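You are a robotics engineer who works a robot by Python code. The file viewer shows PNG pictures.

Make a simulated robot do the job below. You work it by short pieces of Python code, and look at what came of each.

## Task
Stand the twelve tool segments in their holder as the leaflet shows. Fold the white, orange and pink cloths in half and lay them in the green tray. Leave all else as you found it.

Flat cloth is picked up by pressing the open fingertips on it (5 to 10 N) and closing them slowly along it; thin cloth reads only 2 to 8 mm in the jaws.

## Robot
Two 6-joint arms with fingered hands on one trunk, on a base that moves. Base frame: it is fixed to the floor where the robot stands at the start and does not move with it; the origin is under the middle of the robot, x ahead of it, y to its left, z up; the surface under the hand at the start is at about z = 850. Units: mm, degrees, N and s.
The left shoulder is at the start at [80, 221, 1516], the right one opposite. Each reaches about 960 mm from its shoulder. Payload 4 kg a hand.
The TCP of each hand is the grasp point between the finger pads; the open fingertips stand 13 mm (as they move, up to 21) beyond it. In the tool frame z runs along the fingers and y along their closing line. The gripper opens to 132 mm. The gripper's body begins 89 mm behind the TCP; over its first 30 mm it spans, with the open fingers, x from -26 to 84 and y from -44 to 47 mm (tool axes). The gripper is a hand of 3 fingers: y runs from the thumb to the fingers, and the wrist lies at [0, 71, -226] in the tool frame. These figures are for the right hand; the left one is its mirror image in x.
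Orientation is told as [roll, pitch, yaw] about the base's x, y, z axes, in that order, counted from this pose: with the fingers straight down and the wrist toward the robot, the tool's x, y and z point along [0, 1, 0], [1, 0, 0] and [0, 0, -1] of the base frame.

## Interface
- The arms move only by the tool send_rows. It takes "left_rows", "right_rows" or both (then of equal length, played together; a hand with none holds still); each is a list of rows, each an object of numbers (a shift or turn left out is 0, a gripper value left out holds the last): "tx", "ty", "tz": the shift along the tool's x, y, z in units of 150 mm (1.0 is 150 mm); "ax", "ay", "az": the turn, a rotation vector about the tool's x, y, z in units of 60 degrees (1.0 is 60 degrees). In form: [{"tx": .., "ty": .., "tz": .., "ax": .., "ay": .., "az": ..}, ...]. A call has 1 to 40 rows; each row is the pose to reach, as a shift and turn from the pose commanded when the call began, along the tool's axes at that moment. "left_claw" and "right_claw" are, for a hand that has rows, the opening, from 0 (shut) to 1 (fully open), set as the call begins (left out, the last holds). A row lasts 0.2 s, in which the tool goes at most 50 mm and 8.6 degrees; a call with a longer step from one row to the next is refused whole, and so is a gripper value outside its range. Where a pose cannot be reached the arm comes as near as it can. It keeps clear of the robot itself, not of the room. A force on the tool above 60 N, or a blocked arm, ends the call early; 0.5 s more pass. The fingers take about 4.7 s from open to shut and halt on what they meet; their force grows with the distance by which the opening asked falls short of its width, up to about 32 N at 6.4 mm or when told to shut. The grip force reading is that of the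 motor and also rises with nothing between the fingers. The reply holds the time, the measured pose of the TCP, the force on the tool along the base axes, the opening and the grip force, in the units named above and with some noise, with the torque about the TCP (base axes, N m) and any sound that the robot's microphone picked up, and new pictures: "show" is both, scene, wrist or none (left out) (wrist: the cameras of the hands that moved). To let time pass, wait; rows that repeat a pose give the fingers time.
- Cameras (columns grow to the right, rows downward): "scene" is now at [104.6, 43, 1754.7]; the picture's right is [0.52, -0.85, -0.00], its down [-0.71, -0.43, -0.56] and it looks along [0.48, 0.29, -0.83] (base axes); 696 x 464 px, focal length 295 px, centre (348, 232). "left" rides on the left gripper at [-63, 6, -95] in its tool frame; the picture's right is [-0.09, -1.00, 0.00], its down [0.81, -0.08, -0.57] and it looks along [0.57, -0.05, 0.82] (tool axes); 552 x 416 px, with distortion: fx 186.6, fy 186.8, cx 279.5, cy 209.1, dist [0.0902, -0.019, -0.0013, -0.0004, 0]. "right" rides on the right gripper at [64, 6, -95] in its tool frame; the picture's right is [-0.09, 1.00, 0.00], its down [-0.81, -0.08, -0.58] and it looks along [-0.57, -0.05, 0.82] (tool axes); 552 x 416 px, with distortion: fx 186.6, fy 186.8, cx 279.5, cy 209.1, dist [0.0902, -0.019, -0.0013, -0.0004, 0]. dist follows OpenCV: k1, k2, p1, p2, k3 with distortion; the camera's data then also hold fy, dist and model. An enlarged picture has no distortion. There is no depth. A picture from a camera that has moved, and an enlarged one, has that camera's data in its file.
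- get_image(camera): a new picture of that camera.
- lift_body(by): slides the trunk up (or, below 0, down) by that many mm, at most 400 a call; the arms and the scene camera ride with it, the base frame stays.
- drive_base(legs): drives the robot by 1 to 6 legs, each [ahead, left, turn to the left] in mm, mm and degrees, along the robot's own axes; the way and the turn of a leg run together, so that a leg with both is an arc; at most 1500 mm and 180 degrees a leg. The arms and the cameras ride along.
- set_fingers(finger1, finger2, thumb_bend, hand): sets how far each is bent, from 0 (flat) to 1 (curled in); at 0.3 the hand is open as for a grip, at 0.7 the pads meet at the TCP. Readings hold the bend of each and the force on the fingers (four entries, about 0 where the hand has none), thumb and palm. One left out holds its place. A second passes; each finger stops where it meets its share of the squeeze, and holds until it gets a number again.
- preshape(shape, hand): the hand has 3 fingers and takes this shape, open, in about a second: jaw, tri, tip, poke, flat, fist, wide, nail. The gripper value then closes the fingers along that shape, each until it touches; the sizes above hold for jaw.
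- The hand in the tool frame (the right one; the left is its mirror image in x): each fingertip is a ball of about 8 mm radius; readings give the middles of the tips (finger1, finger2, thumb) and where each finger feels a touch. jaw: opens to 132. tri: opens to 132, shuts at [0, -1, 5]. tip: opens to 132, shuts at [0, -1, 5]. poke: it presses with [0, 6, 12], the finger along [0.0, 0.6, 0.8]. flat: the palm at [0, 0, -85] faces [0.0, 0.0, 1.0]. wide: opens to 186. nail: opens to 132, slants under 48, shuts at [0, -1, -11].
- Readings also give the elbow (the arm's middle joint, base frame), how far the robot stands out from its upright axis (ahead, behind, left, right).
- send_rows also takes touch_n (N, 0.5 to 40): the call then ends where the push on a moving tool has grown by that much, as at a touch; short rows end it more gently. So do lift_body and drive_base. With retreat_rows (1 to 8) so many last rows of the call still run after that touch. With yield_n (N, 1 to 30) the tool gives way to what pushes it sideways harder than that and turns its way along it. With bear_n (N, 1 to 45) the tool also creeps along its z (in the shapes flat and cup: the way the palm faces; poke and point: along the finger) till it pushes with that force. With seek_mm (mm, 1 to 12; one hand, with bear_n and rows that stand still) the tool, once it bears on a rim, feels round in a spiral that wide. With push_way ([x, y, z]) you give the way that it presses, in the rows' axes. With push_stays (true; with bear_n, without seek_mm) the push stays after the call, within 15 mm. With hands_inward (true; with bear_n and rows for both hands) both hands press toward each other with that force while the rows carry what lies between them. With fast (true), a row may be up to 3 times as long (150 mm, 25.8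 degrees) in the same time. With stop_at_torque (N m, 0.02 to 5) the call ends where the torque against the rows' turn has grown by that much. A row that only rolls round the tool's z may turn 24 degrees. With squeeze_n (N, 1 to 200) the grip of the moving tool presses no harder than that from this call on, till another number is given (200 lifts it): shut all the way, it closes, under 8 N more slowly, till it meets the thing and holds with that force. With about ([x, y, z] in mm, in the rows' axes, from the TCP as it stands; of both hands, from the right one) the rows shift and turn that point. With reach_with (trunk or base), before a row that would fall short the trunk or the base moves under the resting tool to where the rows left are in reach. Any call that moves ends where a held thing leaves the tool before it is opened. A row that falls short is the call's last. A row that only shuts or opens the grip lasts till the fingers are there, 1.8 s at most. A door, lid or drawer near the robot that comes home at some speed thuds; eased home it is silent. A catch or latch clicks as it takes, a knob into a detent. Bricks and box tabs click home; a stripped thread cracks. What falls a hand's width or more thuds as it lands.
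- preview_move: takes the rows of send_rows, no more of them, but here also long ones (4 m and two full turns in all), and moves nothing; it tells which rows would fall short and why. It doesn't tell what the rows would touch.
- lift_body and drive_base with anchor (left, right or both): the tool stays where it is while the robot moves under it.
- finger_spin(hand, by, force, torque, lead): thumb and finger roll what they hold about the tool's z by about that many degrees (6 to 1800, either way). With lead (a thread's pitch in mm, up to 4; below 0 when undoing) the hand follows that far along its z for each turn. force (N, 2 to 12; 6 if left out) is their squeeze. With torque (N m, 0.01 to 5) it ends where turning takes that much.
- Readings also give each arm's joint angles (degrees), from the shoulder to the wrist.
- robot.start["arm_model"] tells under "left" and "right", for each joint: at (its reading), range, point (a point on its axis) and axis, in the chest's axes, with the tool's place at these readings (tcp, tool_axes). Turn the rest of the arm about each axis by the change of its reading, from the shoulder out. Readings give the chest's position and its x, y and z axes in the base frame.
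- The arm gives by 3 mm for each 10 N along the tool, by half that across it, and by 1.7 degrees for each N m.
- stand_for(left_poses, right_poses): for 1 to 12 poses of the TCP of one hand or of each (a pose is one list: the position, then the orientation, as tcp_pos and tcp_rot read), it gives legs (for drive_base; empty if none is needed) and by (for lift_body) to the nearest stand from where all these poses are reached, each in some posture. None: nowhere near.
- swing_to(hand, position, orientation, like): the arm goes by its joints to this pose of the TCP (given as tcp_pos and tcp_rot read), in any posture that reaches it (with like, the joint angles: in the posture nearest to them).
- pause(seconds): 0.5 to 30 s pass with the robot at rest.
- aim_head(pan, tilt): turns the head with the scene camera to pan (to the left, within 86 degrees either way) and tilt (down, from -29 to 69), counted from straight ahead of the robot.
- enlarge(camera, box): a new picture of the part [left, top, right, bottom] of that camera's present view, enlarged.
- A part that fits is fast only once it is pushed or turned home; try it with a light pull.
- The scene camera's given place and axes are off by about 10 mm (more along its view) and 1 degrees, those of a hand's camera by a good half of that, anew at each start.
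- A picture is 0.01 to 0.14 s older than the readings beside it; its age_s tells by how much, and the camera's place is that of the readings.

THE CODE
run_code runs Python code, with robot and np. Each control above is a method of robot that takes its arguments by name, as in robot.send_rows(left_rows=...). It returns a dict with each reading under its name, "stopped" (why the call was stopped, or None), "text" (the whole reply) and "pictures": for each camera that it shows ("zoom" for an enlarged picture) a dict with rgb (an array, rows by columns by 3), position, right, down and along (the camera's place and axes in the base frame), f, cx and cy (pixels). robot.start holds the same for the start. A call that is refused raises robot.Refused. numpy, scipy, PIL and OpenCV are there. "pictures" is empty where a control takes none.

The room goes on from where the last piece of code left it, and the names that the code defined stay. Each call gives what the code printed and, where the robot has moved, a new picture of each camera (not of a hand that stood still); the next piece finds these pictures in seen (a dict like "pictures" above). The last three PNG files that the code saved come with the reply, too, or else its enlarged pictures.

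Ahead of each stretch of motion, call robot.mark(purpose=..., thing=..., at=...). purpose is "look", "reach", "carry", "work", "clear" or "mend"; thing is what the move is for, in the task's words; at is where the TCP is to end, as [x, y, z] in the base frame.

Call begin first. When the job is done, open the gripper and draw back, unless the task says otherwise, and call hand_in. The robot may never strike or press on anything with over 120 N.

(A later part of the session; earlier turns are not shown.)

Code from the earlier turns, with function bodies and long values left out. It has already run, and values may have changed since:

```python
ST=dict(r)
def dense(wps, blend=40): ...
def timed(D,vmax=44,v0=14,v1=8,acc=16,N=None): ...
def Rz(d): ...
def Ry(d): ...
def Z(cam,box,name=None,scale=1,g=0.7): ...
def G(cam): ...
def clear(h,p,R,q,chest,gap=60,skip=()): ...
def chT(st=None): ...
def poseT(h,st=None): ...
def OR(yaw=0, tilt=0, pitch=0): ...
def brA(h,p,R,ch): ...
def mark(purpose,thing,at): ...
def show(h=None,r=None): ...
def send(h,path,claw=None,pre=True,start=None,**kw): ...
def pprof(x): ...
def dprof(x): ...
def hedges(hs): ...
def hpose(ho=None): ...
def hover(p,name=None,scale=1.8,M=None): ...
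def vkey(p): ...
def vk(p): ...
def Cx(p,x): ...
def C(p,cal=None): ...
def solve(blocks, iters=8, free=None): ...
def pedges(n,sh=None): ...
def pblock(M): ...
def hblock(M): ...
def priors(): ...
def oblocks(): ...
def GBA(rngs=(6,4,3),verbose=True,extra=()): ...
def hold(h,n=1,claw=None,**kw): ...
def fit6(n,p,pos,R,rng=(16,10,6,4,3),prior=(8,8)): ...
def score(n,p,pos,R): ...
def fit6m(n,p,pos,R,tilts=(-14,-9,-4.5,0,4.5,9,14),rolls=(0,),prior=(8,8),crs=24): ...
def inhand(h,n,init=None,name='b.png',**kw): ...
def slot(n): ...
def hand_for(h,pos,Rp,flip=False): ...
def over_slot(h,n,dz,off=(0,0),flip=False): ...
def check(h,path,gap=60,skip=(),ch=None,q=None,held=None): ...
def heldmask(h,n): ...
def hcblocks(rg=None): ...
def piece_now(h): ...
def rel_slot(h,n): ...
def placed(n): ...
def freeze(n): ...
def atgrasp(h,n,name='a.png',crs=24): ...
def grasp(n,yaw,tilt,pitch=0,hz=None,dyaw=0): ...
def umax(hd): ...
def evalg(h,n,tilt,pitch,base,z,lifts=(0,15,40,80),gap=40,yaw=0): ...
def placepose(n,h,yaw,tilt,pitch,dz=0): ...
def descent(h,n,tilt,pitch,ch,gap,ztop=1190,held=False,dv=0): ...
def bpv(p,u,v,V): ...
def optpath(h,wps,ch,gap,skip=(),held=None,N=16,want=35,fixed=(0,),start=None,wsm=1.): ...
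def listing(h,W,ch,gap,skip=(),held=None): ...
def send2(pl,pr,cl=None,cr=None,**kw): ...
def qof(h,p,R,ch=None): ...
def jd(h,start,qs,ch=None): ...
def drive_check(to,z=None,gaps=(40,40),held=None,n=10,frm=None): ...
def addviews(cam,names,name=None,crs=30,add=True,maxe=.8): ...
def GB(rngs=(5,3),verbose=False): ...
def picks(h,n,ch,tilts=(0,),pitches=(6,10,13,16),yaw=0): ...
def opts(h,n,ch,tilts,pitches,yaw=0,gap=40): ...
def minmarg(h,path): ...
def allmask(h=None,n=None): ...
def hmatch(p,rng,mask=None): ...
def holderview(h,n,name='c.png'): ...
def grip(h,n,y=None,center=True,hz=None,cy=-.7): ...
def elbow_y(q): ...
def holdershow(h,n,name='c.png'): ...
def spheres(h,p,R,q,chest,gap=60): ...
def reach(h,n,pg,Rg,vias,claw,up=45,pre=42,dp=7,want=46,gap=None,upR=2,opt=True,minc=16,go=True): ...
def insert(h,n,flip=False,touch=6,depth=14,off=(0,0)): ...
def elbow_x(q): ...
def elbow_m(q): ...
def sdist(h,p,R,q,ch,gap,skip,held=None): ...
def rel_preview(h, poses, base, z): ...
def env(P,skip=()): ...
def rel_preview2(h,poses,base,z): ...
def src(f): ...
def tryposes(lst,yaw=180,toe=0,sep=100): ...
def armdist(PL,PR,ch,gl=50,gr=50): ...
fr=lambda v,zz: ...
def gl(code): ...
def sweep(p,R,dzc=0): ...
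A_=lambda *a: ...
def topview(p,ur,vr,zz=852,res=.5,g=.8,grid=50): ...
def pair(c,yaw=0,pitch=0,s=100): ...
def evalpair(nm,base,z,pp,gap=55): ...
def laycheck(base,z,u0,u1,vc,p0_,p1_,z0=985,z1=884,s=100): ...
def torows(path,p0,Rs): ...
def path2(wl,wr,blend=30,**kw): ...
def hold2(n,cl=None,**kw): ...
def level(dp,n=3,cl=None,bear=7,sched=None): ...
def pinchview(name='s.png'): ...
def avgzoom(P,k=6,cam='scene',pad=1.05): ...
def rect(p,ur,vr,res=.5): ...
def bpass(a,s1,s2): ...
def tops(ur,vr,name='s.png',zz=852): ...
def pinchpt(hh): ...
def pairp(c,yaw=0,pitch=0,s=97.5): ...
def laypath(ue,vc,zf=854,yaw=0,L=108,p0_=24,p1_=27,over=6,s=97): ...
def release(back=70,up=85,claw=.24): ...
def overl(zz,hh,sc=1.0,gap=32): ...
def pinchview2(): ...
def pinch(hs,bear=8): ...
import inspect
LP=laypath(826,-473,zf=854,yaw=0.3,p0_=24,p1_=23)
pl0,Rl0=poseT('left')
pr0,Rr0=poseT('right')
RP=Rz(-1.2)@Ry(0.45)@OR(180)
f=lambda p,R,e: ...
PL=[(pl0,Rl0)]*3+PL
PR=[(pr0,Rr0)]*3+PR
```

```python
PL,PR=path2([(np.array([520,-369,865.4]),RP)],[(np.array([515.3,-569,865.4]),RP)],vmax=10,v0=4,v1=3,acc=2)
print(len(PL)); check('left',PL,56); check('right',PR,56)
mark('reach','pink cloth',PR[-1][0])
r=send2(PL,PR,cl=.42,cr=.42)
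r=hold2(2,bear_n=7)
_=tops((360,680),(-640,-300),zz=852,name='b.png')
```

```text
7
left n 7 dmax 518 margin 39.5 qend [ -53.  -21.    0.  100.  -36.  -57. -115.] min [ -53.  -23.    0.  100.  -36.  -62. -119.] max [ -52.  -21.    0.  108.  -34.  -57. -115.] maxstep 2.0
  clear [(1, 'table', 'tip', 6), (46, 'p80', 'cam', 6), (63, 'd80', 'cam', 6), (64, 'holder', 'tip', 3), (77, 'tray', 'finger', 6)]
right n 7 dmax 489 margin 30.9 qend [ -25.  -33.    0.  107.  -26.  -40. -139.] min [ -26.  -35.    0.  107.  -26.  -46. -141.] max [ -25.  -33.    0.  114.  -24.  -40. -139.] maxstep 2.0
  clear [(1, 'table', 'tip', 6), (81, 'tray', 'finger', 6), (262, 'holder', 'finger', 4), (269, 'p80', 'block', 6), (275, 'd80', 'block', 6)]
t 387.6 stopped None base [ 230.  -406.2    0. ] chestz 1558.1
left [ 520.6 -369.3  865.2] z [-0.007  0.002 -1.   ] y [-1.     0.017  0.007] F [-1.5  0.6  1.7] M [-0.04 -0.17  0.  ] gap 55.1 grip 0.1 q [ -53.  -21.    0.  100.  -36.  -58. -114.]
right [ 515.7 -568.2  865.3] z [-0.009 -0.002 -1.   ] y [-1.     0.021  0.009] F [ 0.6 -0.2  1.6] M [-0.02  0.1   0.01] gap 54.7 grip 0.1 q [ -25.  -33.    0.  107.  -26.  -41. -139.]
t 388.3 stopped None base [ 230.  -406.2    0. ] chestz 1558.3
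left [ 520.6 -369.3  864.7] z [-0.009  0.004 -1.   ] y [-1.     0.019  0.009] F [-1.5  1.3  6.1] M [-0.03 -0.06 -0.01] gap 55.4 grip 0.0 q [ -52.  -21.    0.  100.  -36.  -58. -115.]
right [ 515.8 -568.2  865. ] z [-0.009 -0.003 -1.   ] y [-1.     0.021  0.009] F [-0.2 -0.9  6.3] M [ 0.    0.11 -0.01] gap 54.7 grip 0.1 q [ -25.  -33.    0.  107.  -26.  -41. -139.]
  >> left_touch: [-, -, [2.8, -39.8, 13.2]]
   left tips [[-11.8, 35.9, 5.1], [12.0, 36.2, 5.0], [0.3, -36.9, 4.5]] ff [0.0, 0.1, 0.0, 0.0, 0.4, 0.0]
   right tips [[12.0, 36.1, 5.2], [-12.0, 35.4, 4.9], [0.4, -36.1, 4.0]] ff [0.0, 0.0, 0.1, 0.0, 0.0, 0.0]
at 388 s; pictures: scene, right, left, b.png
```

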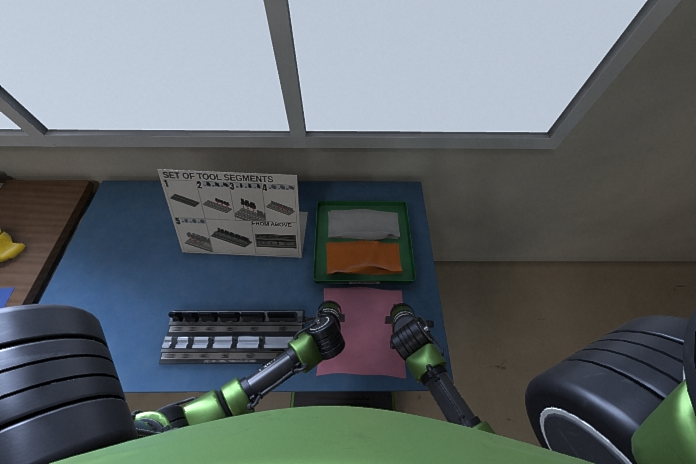

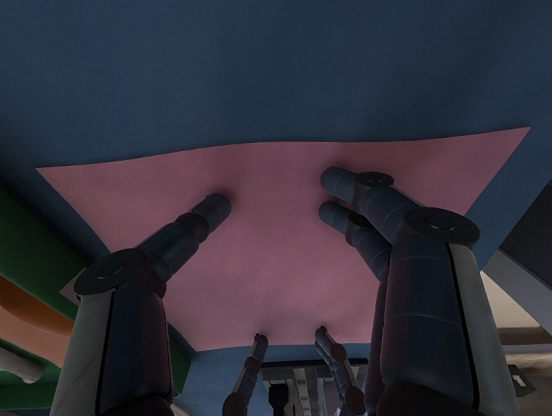

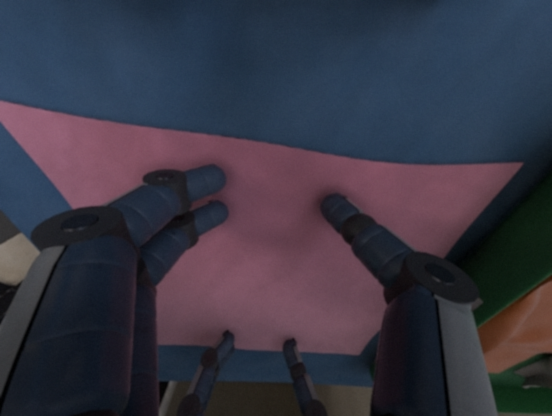

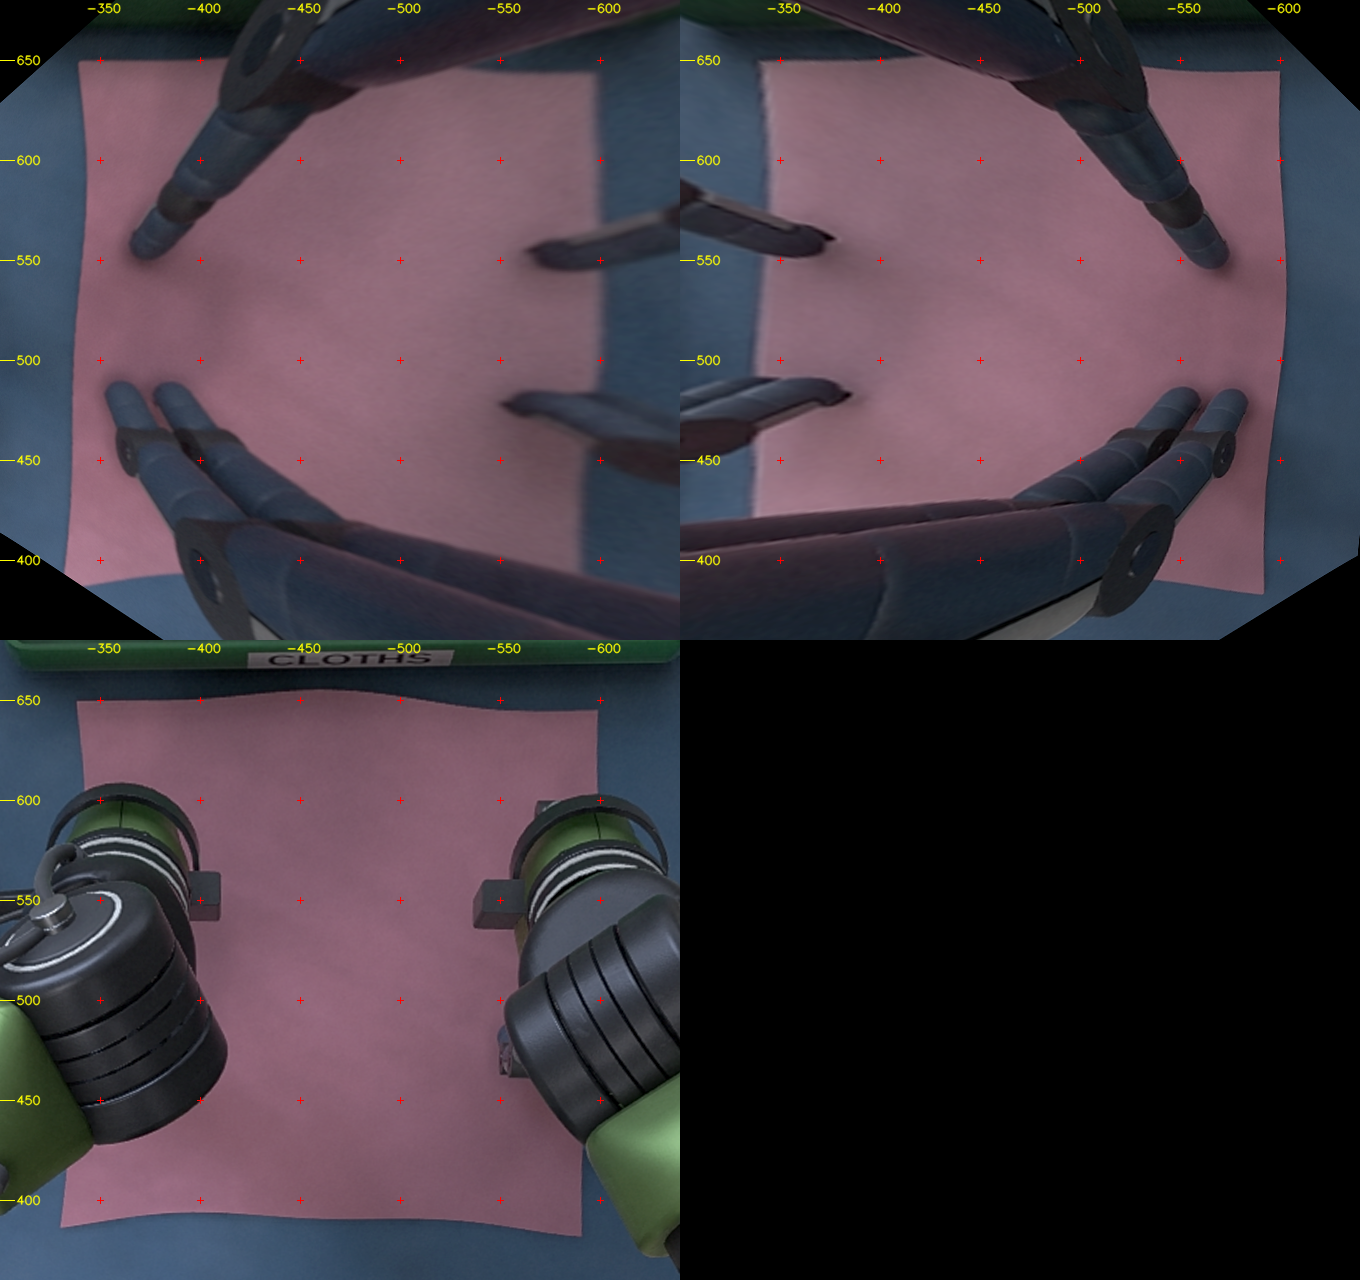

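```python
mark('work','pink cloth',poseT('right')[0])
r=pinch(['left','right'])
_=tops((360,680),(-640,-300),zz=852,name='b.png')
pinchview2()
```

```text
392.8 None [(13.3, 31.8), (8.8, 31.9)]
t 392.8 stopped None base [ 230.  -406.2    0. ] chestz 1558.1
left [ 519.9 -368.8  862.7] z [-0.009  0.002 -1.   ] y [-1.     0.017  0.009] F [-1.   1.1  8.4] M [-0.05  0.1  -0.02] gap 13.3 grip 31.8 q [ -53.  -21.    0.  100.  -36.  -57. -114.]
right [ 516.3 -567.   865.1] z [-0.005  0.002 -1.   ] y [-1.     0.021  0.005] F [0.3 3.1 7.7] M [ 0.06  0.03 -0.01] gap 8.8 grip 31.9 q [ -25.  -33.    0.  107.  -26.  -40. -139.]
   left tips [[-12.4, 22.7, 2.6], [12.3, 20.8, 3.1], [0.7, 6.6, -2.1]]
   right tips [[11.8, 11.6, 3.4], [-11.3, 6.5, 1.7], [-0.3, 0.3, -3.2]]
at 393 s; pictures: scene, right, left, b.png, a.png
```

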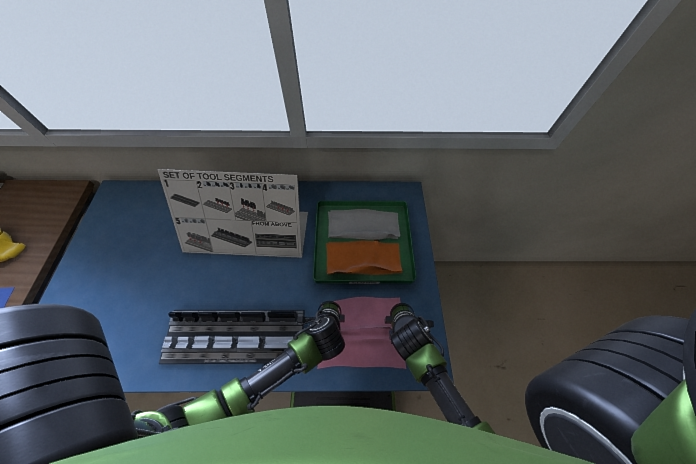

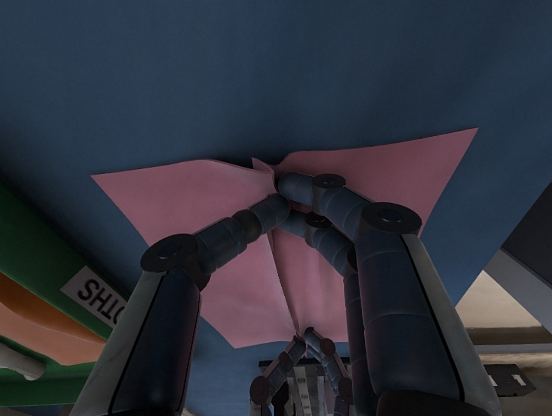

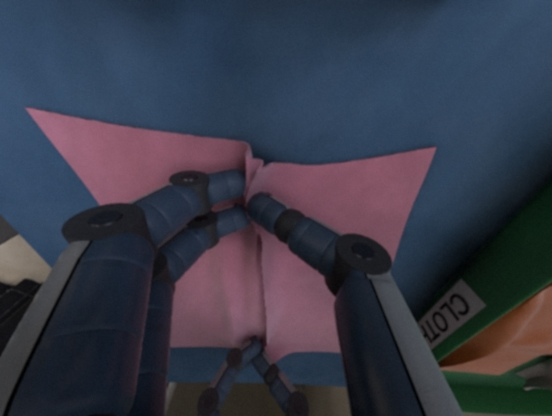

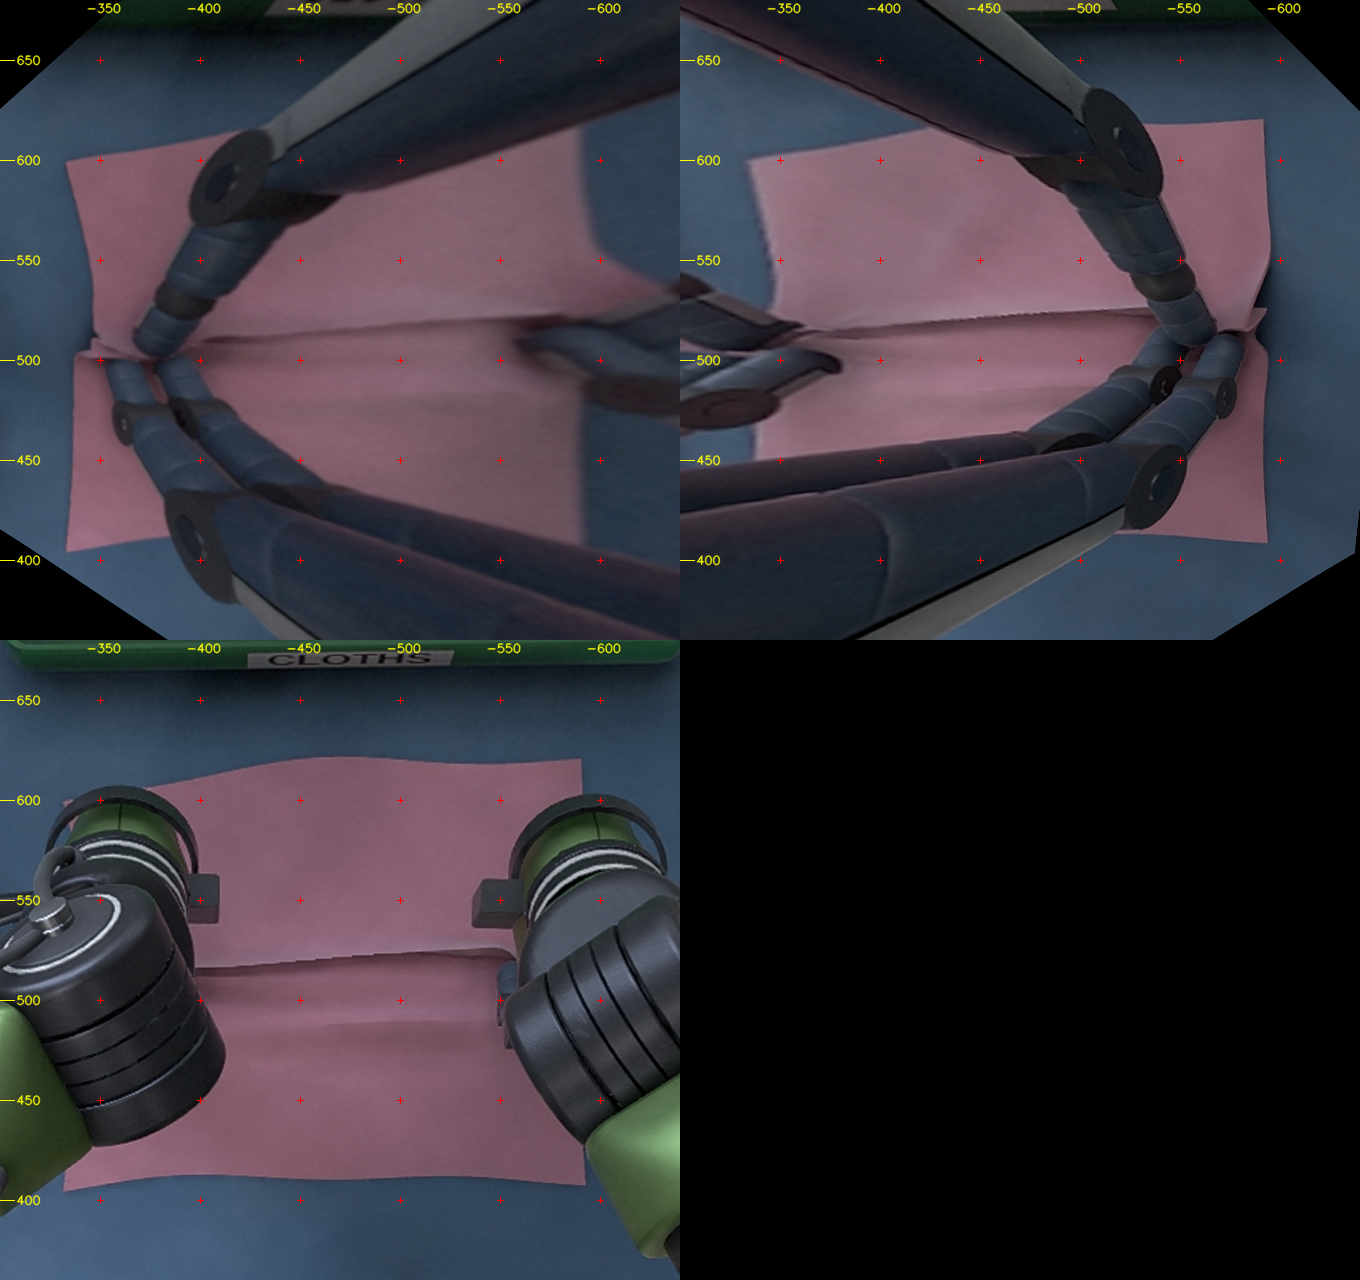

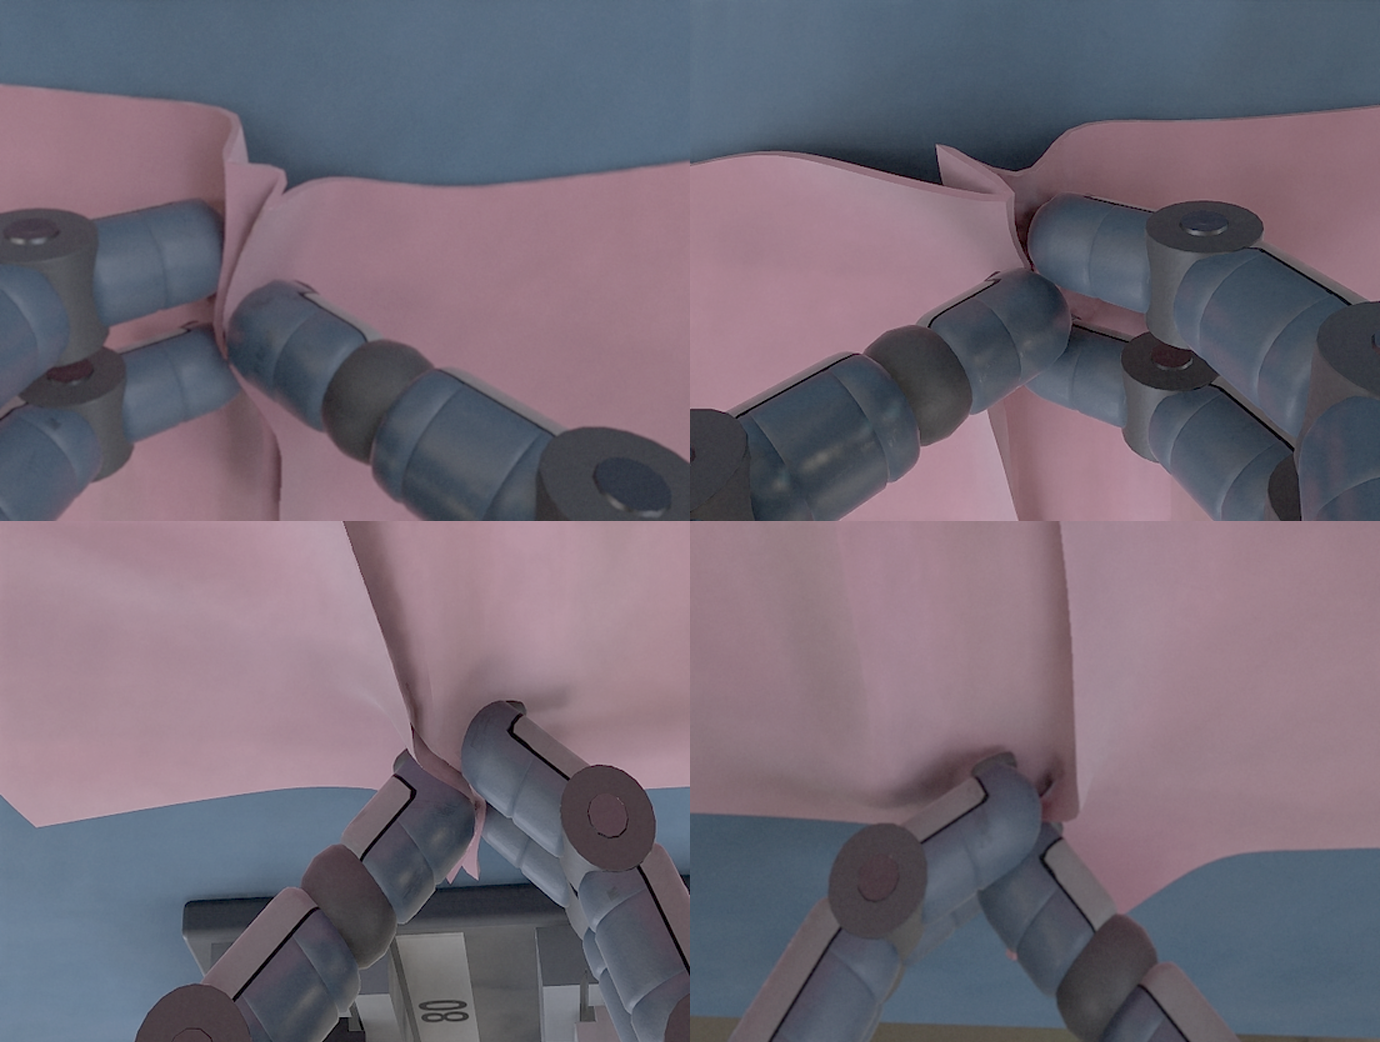

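```python
pl0,Rl0=poseT('left'); pr0,Rr0=poseT('right')
ppl=pl0+Rl0@pinchpt('left'); ppr=pr0+Rr0@pinchpt('right'); print(ppl,ppr,np.linalg.norm(ppl-ppr))
pp=pairp((511,-468,905),-0.5,3,98.5)
PL,PR=path2([(pl0+[0,0,12],Rl0),pp[0]],[(pr0+[0,0,11],Rr0),pp[1]],blend=8,vmax=9,v0=4,v1=5,acc=2)
print(len(PL)); check('left',PL,14); check('right',PR,14)
r=send2(PL,PR)
pinchview2()
```

```text
[ 505.68409266 -368.53284349  861.62374616] [ 511.62960044 -566.91917892  864.49115444] 198.4961187947899
7
left n 7 dmax 518 margin 39.2 qend [ -54.  -23.    0.  108.  -39.  -62. -115.] min [ -54.  -23.    0.  100.  -39.  -62. -115.] max [ -53.  -21.    0.  108.  -36.  -58. -115.] maxstep 1.0
  clear [(3, 'table', 'tip', 0), (48, 'p80', 'cam', 0), (64, 'holder', 'finger', 0), (65, 'd80', 'cam', 0), (80, 'tray', 'finger', 0)]
right n 7 dmax 486 margin 29.5 qend [ -28.  -37.    0.  115.  -29.  -43. -137.] min [ -28.  -37.    0.  107.  -29.  -43. -139.] max [ -25.  -33.    0.  115.  -25.  -41. -137.] maxstep 1.0
  clear [(5, 'table', 'tip', 0), (84, 'tray', 'finger', 0), (261, 'holder', 'finger', 0), (269, 'p80', 'block', 0), (275, 'd80', 'block', 0)]
t 394.0 stopped stopped in row 5 (right hand): the held thing left the tool; the commanded pose is now the measured one base [ 230.  -406.2    0. ] chestz 1558.0
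left [ 522.6 -369.1  884.8] z [ 0.019  0.001 -1.   ] y [-1.     0.016 -0.019] F [-1.3  1.   0.1] M [-0.14 -0.16 -0.07] gap 11.9 grip 31.9 q [ -53.  -22.    0.  104.  -37.  -60. -115.]
right [ 514.9 -568.4  885. ] z [ 0.012  0.001 -1.   ] y [-1.     0.021 -0.012] F [-0.1  0.1 -0.3] M [-0.01 -0.03 -0.02] gap 0.0 grip 17.4 q [ -26.  -34.    0.  111.  -26.  -42. -138.]
at 394 s; pictures: scene, right, left, a.png
```

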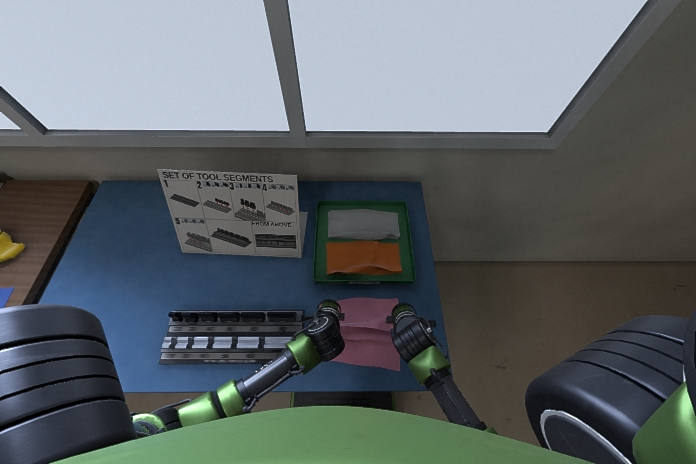

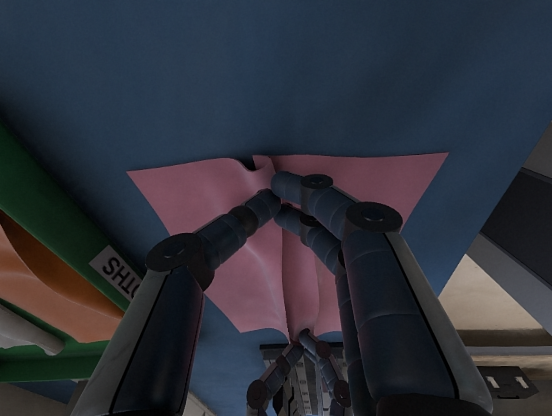

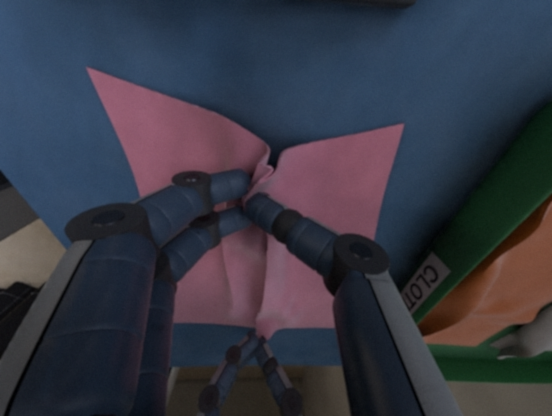

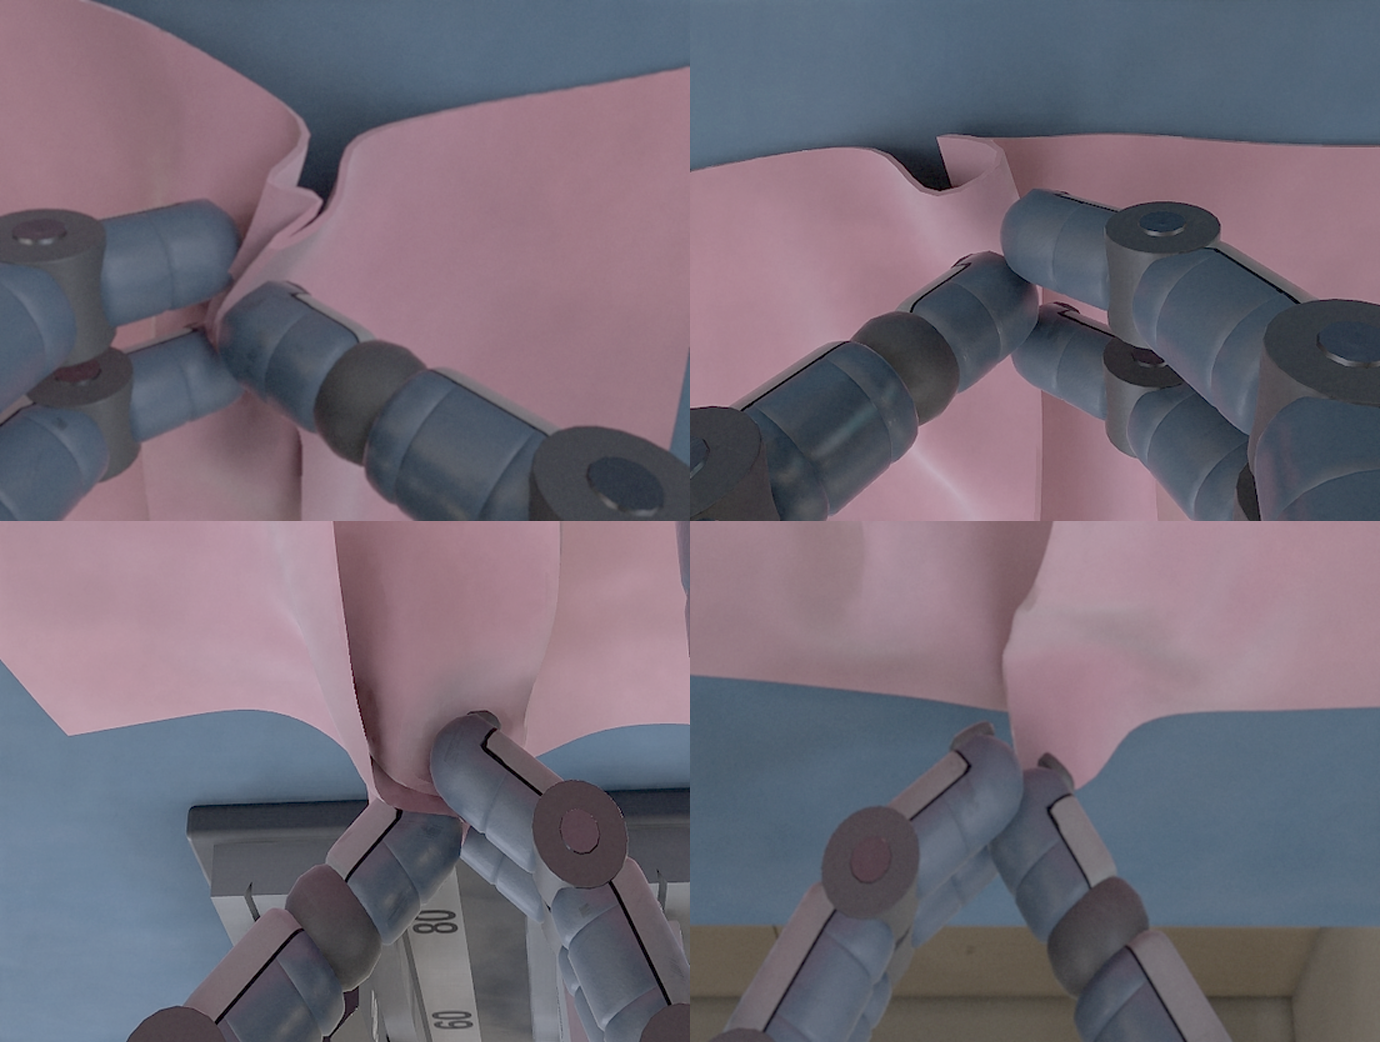

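```python
gl_,gr_,zs=tops((380,660),(-640,-300),zz=852,name='b.png')
zr=Z('right',[200,120,340,225],'c.png')
```

```text
at 394 s; pictures: b.png, c.png
```

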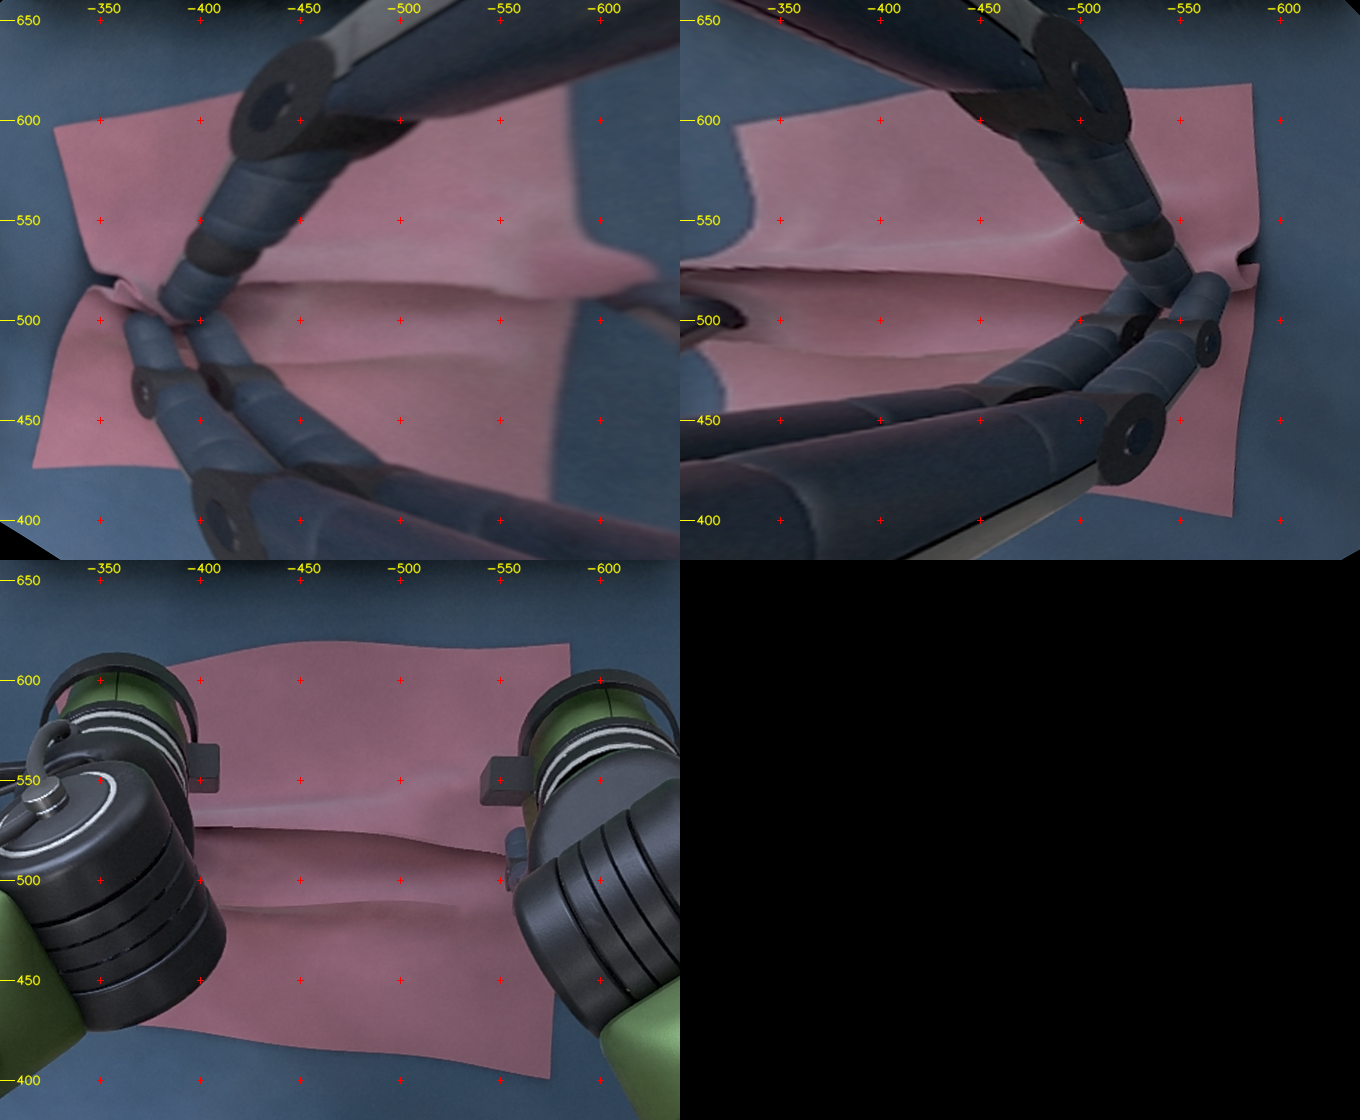

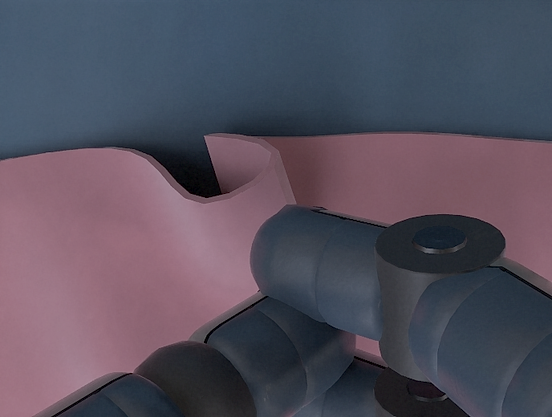

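```python
R2=Rz(-2.5)@Ry(0.45)@OR(180)
p0,R0=poseT('right')
P_=timed(dense([(p0,R0),(np.array([516,-560,886.]),R2)],5),N=8)+timed(dense([(np.array([516,-560,886.]),R2),(np.array([516,-556,878.]),R2),(np.array([516,-556,865.4]),R2)],5),vmax=6,v0=3,v1=3,acc=2)
print(len(P_)); check('right',P_,60); print(armdist([poseT('left')],[P_[-1]],chT(),12,110))
mark('mend','pink cloth',P_[-1][0])
r=send('right',P_,claw=.45)
r=hold('right',2,bear_n=6)
_=tops((360,660),(-640,-300),zz=852,name='b.png')
```

```text
13
right n 13 dmax 491 margin 31.6 qend [ -30.  -32.    0.  106.  -30.  -44. -132.] min [ -30.  -34.    0.  106.  -30.  -46. -138.] max [ -26.  -32.    0.  111.  -27.  -42. -132.] maxstep 1.0
  clear [(1, 'table', 'tip', 12), (81, 'tray', 'finger', 12), (248, 'holder', 'finger', 12), (257, 'p80', 'block', 12), (263, 'd80', 'block', 12)]
[(48, 'cam', 'block')]
right hand would fall short: row 1, 2, 3, 4, 5, 6, 7, 8, 9, 10, 11, 12, 13 (row 1: joint 5 at its end (1 is at the shoulder); short by 2.0 mm and 63.0 degrees; no clear posture reaches the last pose from here; it does with the base 100.0 mm ahead and 0.0 to the left; it does with the tool turned by [15.0, -1.0, 0.0] degrees about the base axes; with reach_with the robot looks for a place from which the rows are in reach)
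right fingertips at the last pose, as now bent (base frame): [[765.0, -77.0, 862.0], [780.0, -95.0, 861.0], [772.0, -87.0, 864.0]]
Traceback (most recent call last):
  File "code208", line 6, in <module>
    r=send('right',P_,claw=.45)
  File "code28", line 36, in send
    if 'every row is in reach' not in pv['text']: print(pv['text'][:600]); raise RuntimeError('preview')
                                                                           ^^^^^^^^^^^^^^^^^^^^^^^^^^^^^
RuntimeError: preview
at 394 s; pictures: scene
```

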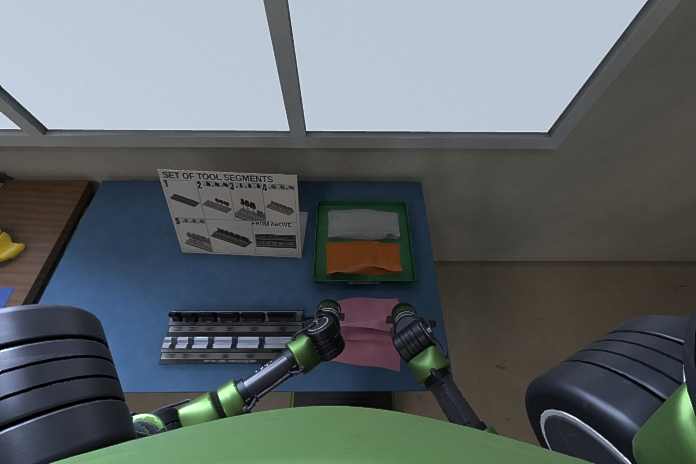

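```python
rows=torows(P_,*poseT('right')); print(rows[0],rows[-1])
print(ST['right_joint angles'])
for nm,(p,R) in dict(same=(p0,R0),a=(np.array([516,-560,886.]),R2),b=(np.array([516,-556,865.4]),R2),c=(np.array([516,-556,865.4]),RP),d=(np.array([516,-562,865.4]),RP),e=(np.array([516,-568,865.4]),RP)).items():
    pv=robot.preview_move(right_rows=torows([(p,R)],*poseT('right'))); print(nm,pv['text'][:330].replace('\n',' | '))
```

```text
{'tx': 0.007899938127607663, 'ty': 0.0007004785130314543, 'tz': -0.0009299610992822995, 'ax': 0.0020232924605400053, 'ay': 0.014068788677960594, 'az': 2.983007182706568} {'tx': 0.08312007404038017, 'ty': 0.0039001515235961887, 'tz': 0.13068774207915185, 'ax': -0.0003727505529771039, 'ay': -0.011728395418967497, 'az': 3.001666559437449}
[-25.9, -34.5, 0.0, 110.8, -26.4, -42.0, -138.4]
same right hand would fall short: row 1 (row 1: joint 5 at its end (1 is at the shoulder); short by 2.0 mm and 63.0 degrees; no clear posture reaches the last pose from here; it does with the base 71.0 mm ahead and -71.0 to the left; it does with the tool turned by [15.0, -1.0, 0.0] degrees about the base axes; with reach_with the ro
a right hand would fall short: row 1 (row 1: joint 6 at its end (1 is at the shoulder); short by 10.0 mm and 163.0 degrees; no clear posture reaches the last pose from here; it does with the base 71.0 mm ahead and -71.0 to the left; it does with the tool turned by [15.0, -1.0, 0.0] degrees about the base axes; with reach_with the 
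b right hand would fall short: row 1 (row 1: joint 6 at its end (1 is at the shoulder); short by 22.0 mm and 163.0 degrees; no clear posture reaches the last pose from here; it does with the base 100.0 mm ahead and 0.0 to the left; it does with the tool turned by [15.0, -1.0, 0.0] degrees about the base axes; with reach_with the r
c right hand would fall short: row 1 (row 1: joint 5 at its end (1 is at the shoulder); short by 5.0 mm and 51.0 degrees; no clear posture reaches the last pose from here; it does with the base 100.0 mm ahead and 0.0 to the left; it does with the tool turned by [15.0, -1.0, 0.0] degrees about the base axes; with reach_with the rob
d right hand would fall short: row 1 (row 1: joint 5 at its end (1 is at the shoulder); short by 4.0 mm and 52.0 degrees; no clear posture reaches the last pose from here; it does with the base 100.0 mm ahead and 0.0 to the left; it does with the tool turned by [15.0, -1.0, 0.0] degrees about the base axes; with reach_with the rob
e right hand would fall short: row 1 (row 1: joint 5 at its end (1 is at the shoulder); short by 3.0 mm and 52.0 degrees; no clear posture reaches the last pose from here; it does with the base 100.0 mm ahead and 0.0 to the left; it does with the tool turned by [15.0, -1.0, 0.0] degrees about the base axes; with reach_with the rob
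at 394 s; pictures: scene
```

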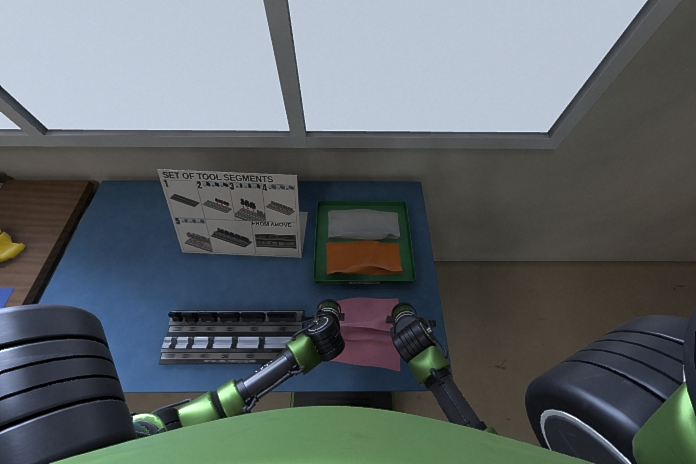

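```python
import types
for k,f in list(globals().items()):
    if isinstance(f,types.FunctionType):
        nm=set(f.__code__.co_names)
        for c_ in f.__code__.co_consts:
            if isinstance(c_,types.CodeType): nm|=set(c_.co_names)
        hit=nm&{'R0','p0','R2','RP','P_','pp','ppl','ppr','f','l','c','a','b','r','mid','Q','s','ch_','rows','pv','zr','zs','nm','p','R','q','d','i','k','hit','c_','hh','ue','p1','dz'}
        if hit: print(k,hit)
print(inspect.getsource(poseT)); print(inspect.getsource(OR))
```

```text
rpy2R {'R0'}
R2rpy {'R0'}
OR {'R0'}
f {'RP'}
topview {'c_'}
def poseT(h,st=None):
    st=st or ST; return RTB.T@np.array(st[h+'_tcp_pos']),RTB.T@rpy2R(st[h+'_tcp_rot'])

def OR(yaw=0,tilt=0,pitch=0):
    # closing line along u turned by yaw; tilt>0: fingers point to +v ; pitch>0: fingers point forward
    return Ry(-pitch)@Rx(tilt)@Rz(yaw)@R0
at 394 s; pictures: none, as the robot has not moved
```

```python
R0=np.array([[0,1,0],[1,0,0],[0,0,-1.]]).T
show()
pa,Ra=poseT('right'); assert abs(Ra[0,1]+1)<.01 and abs(Ra[2,2]+1)<.01
R2=Rz(-2.5)@Ry(0.45)@OR(180)
P_=timed(dense([(pa,Ra),(np.array([516,-560,886.]),R2)],5),N=8)+timed(dense([(np.array([516,-560,886.]),R2),(np.array([516,-556,878.]),R2),(np.array([516,-556,865.4]),R2)],5),vmax=6,v0=3,v1=3,acc=2)
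rows=torows(P_,pa,Ra); print(rows[0],rows[-1]); assert max(abs(x['az']) for x in rows)<.1
mark('mend','pink cloth',P_[-1][0])
r=send('right',P_,claw=.45)
r=hold('right',2,bear_n=6)
_=tops((360,660),(-640,-300),zz=852,name='b.png')
```

```text
t 394.0 stopped stopped in row 5 (right hand): the held thing left the tool; the commanded pose is now the measured one base [ 230.  -406.2    0. ] chestz 1558.0
left [ 522.6 -369.1  884.8] z [ 0.019  0.001 -1.   ] y [-1.     0.016 -0.019] F [-1.3  1.   0.1] M [-0.14 -0.16 -0.07] gap 11.9 grip 31.9 q [ -53.  -22.    0.  104.  -37.  -60. -115.]
right [ 514.9 -568.4  885. ] z [ 0.012  0.001 -1.   ] y [-1.     0.021 -0.012] F [-0.1  0.1 -0.3] M [-0.01 -0.03 -0.02] gap 0.0 grip 17.4 q [ -26.  -34.    0.  111.  -26.  -42. -138.]
{'tx': -0.007884913216367875, 'ty': -0.0008769405973524073, 'tz': -0.0009075455759843589, 'ax': -0.0026765996929716896, 'ay': 0.0002395778884996955, 'az': 0.0030312210106978395} {'tx': -0.08282547633981824, 'ty': -0.004036929556932515, 'tz': 0.13087049892533759, 'ax': -0.01914693165963475, 'ay': 0.0017138093045099268, 'az': 0.021683698794960106}
t 397.5 stopped None base [ 230.  -406.2    0. ] chestz 1558.0
right [ 515.9 -556.3  865.7] z [-0.005  0.    -1.   ] y [-0.999  0.04   0.005] F [ 0.  -0.4  0.3] M [0.06 0.01 0.  ] gap 59.8 grip 0.0 q [ -30.  -32.    0.  106.  -30.  -43. -132.]
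t 398.6 stopped None base [ 230.  -406.2    0. ] chestz 1558.2
right [ 516.  -556.1  864.9] z [-0.007 -0.001 -1.   ] y [-0.999  0.038  0.007] F [-0.4 -3.7  9.3] M [0.07 0.23 0.04] gap 59.5 grip 0.0 q [ -30.  -32.    0.  106.  -30.  -43. -132.]
  tips [[11.9, 36.8, 4.1], [-12.0, 38.6, 5.4], [0.0, -39.1, 4.2]] ff [0.1, 0.1, 0.0, 0.1, 0.0, 0.0]
at 399 s; pictures: scene, right, b.png
```

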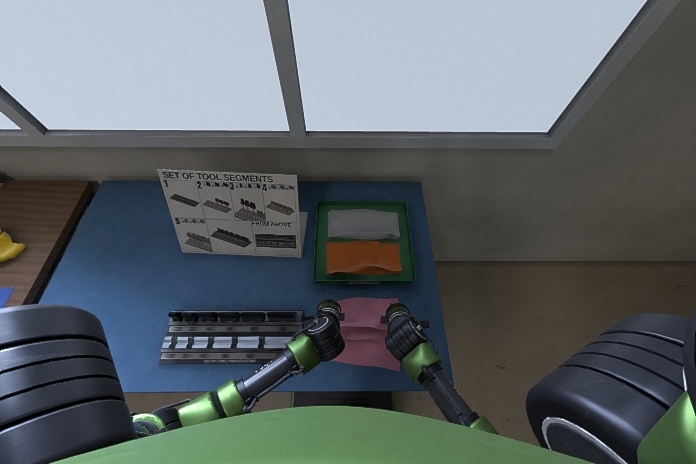

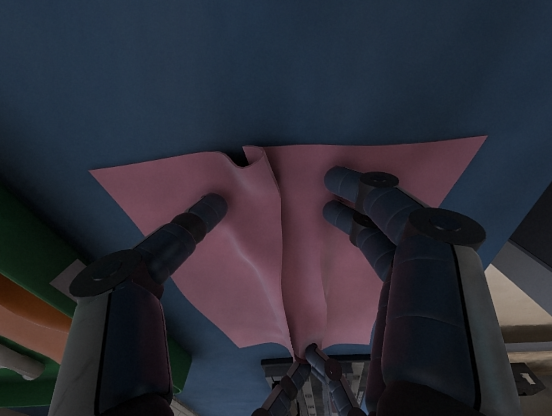

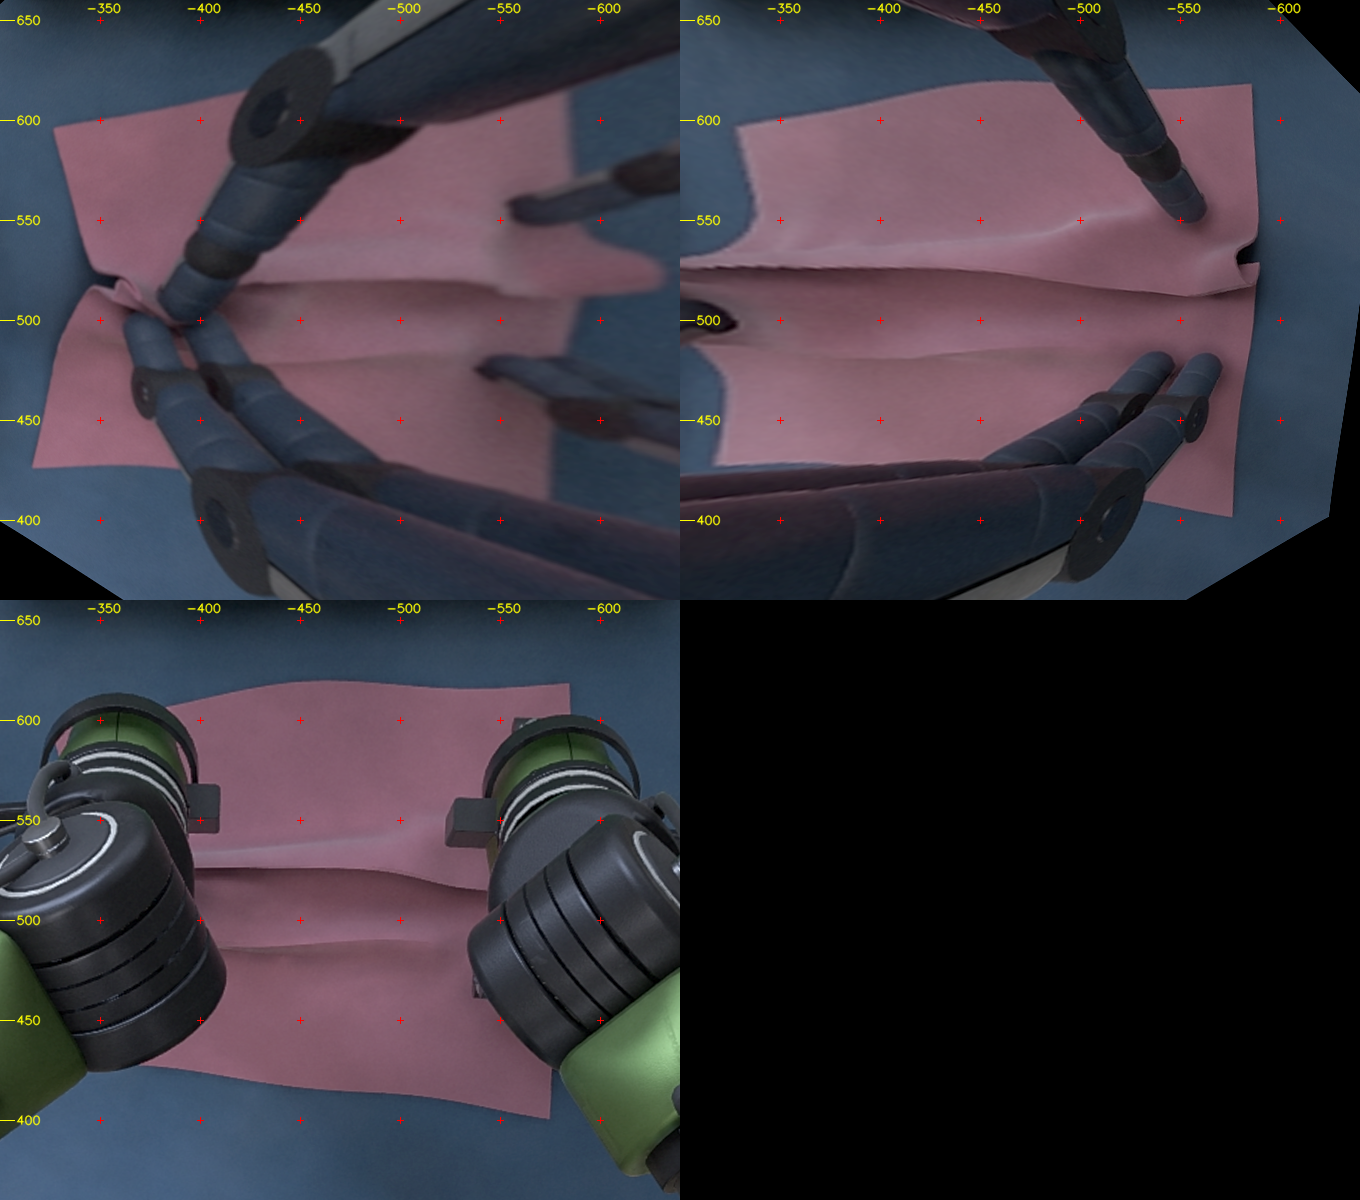

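```python
r=hold('right',2,claw=.80,bear_n=6)
_=tops((360,660),(-640,-300),zz=852,name='b.png')
```

```text
t 400.0 stopped None base [ 230.  -406.2    0. ] chestz 1558.2
right [ 516.2 -554.9  865.4] z [-0.007  0.    -1.   ] y [-0.999  0.04   0.007] F [-1.3 -0.7 10.6] M [ 0.11  0.15 -0.01] gap 76.5 grip 7.1 q [ -30.  -32.    0.  106.  -30.  -43. -132.]
  tips [[11.6, 51.6, 7.0], [-11.5, 46.1, 6.0], [-0.2, -41.8, 5.2]] ff [0.1, 0.0, 0.0, 0.0, 0.0, 0.0]
at 400 s; pictures: scene, right, b.png
```

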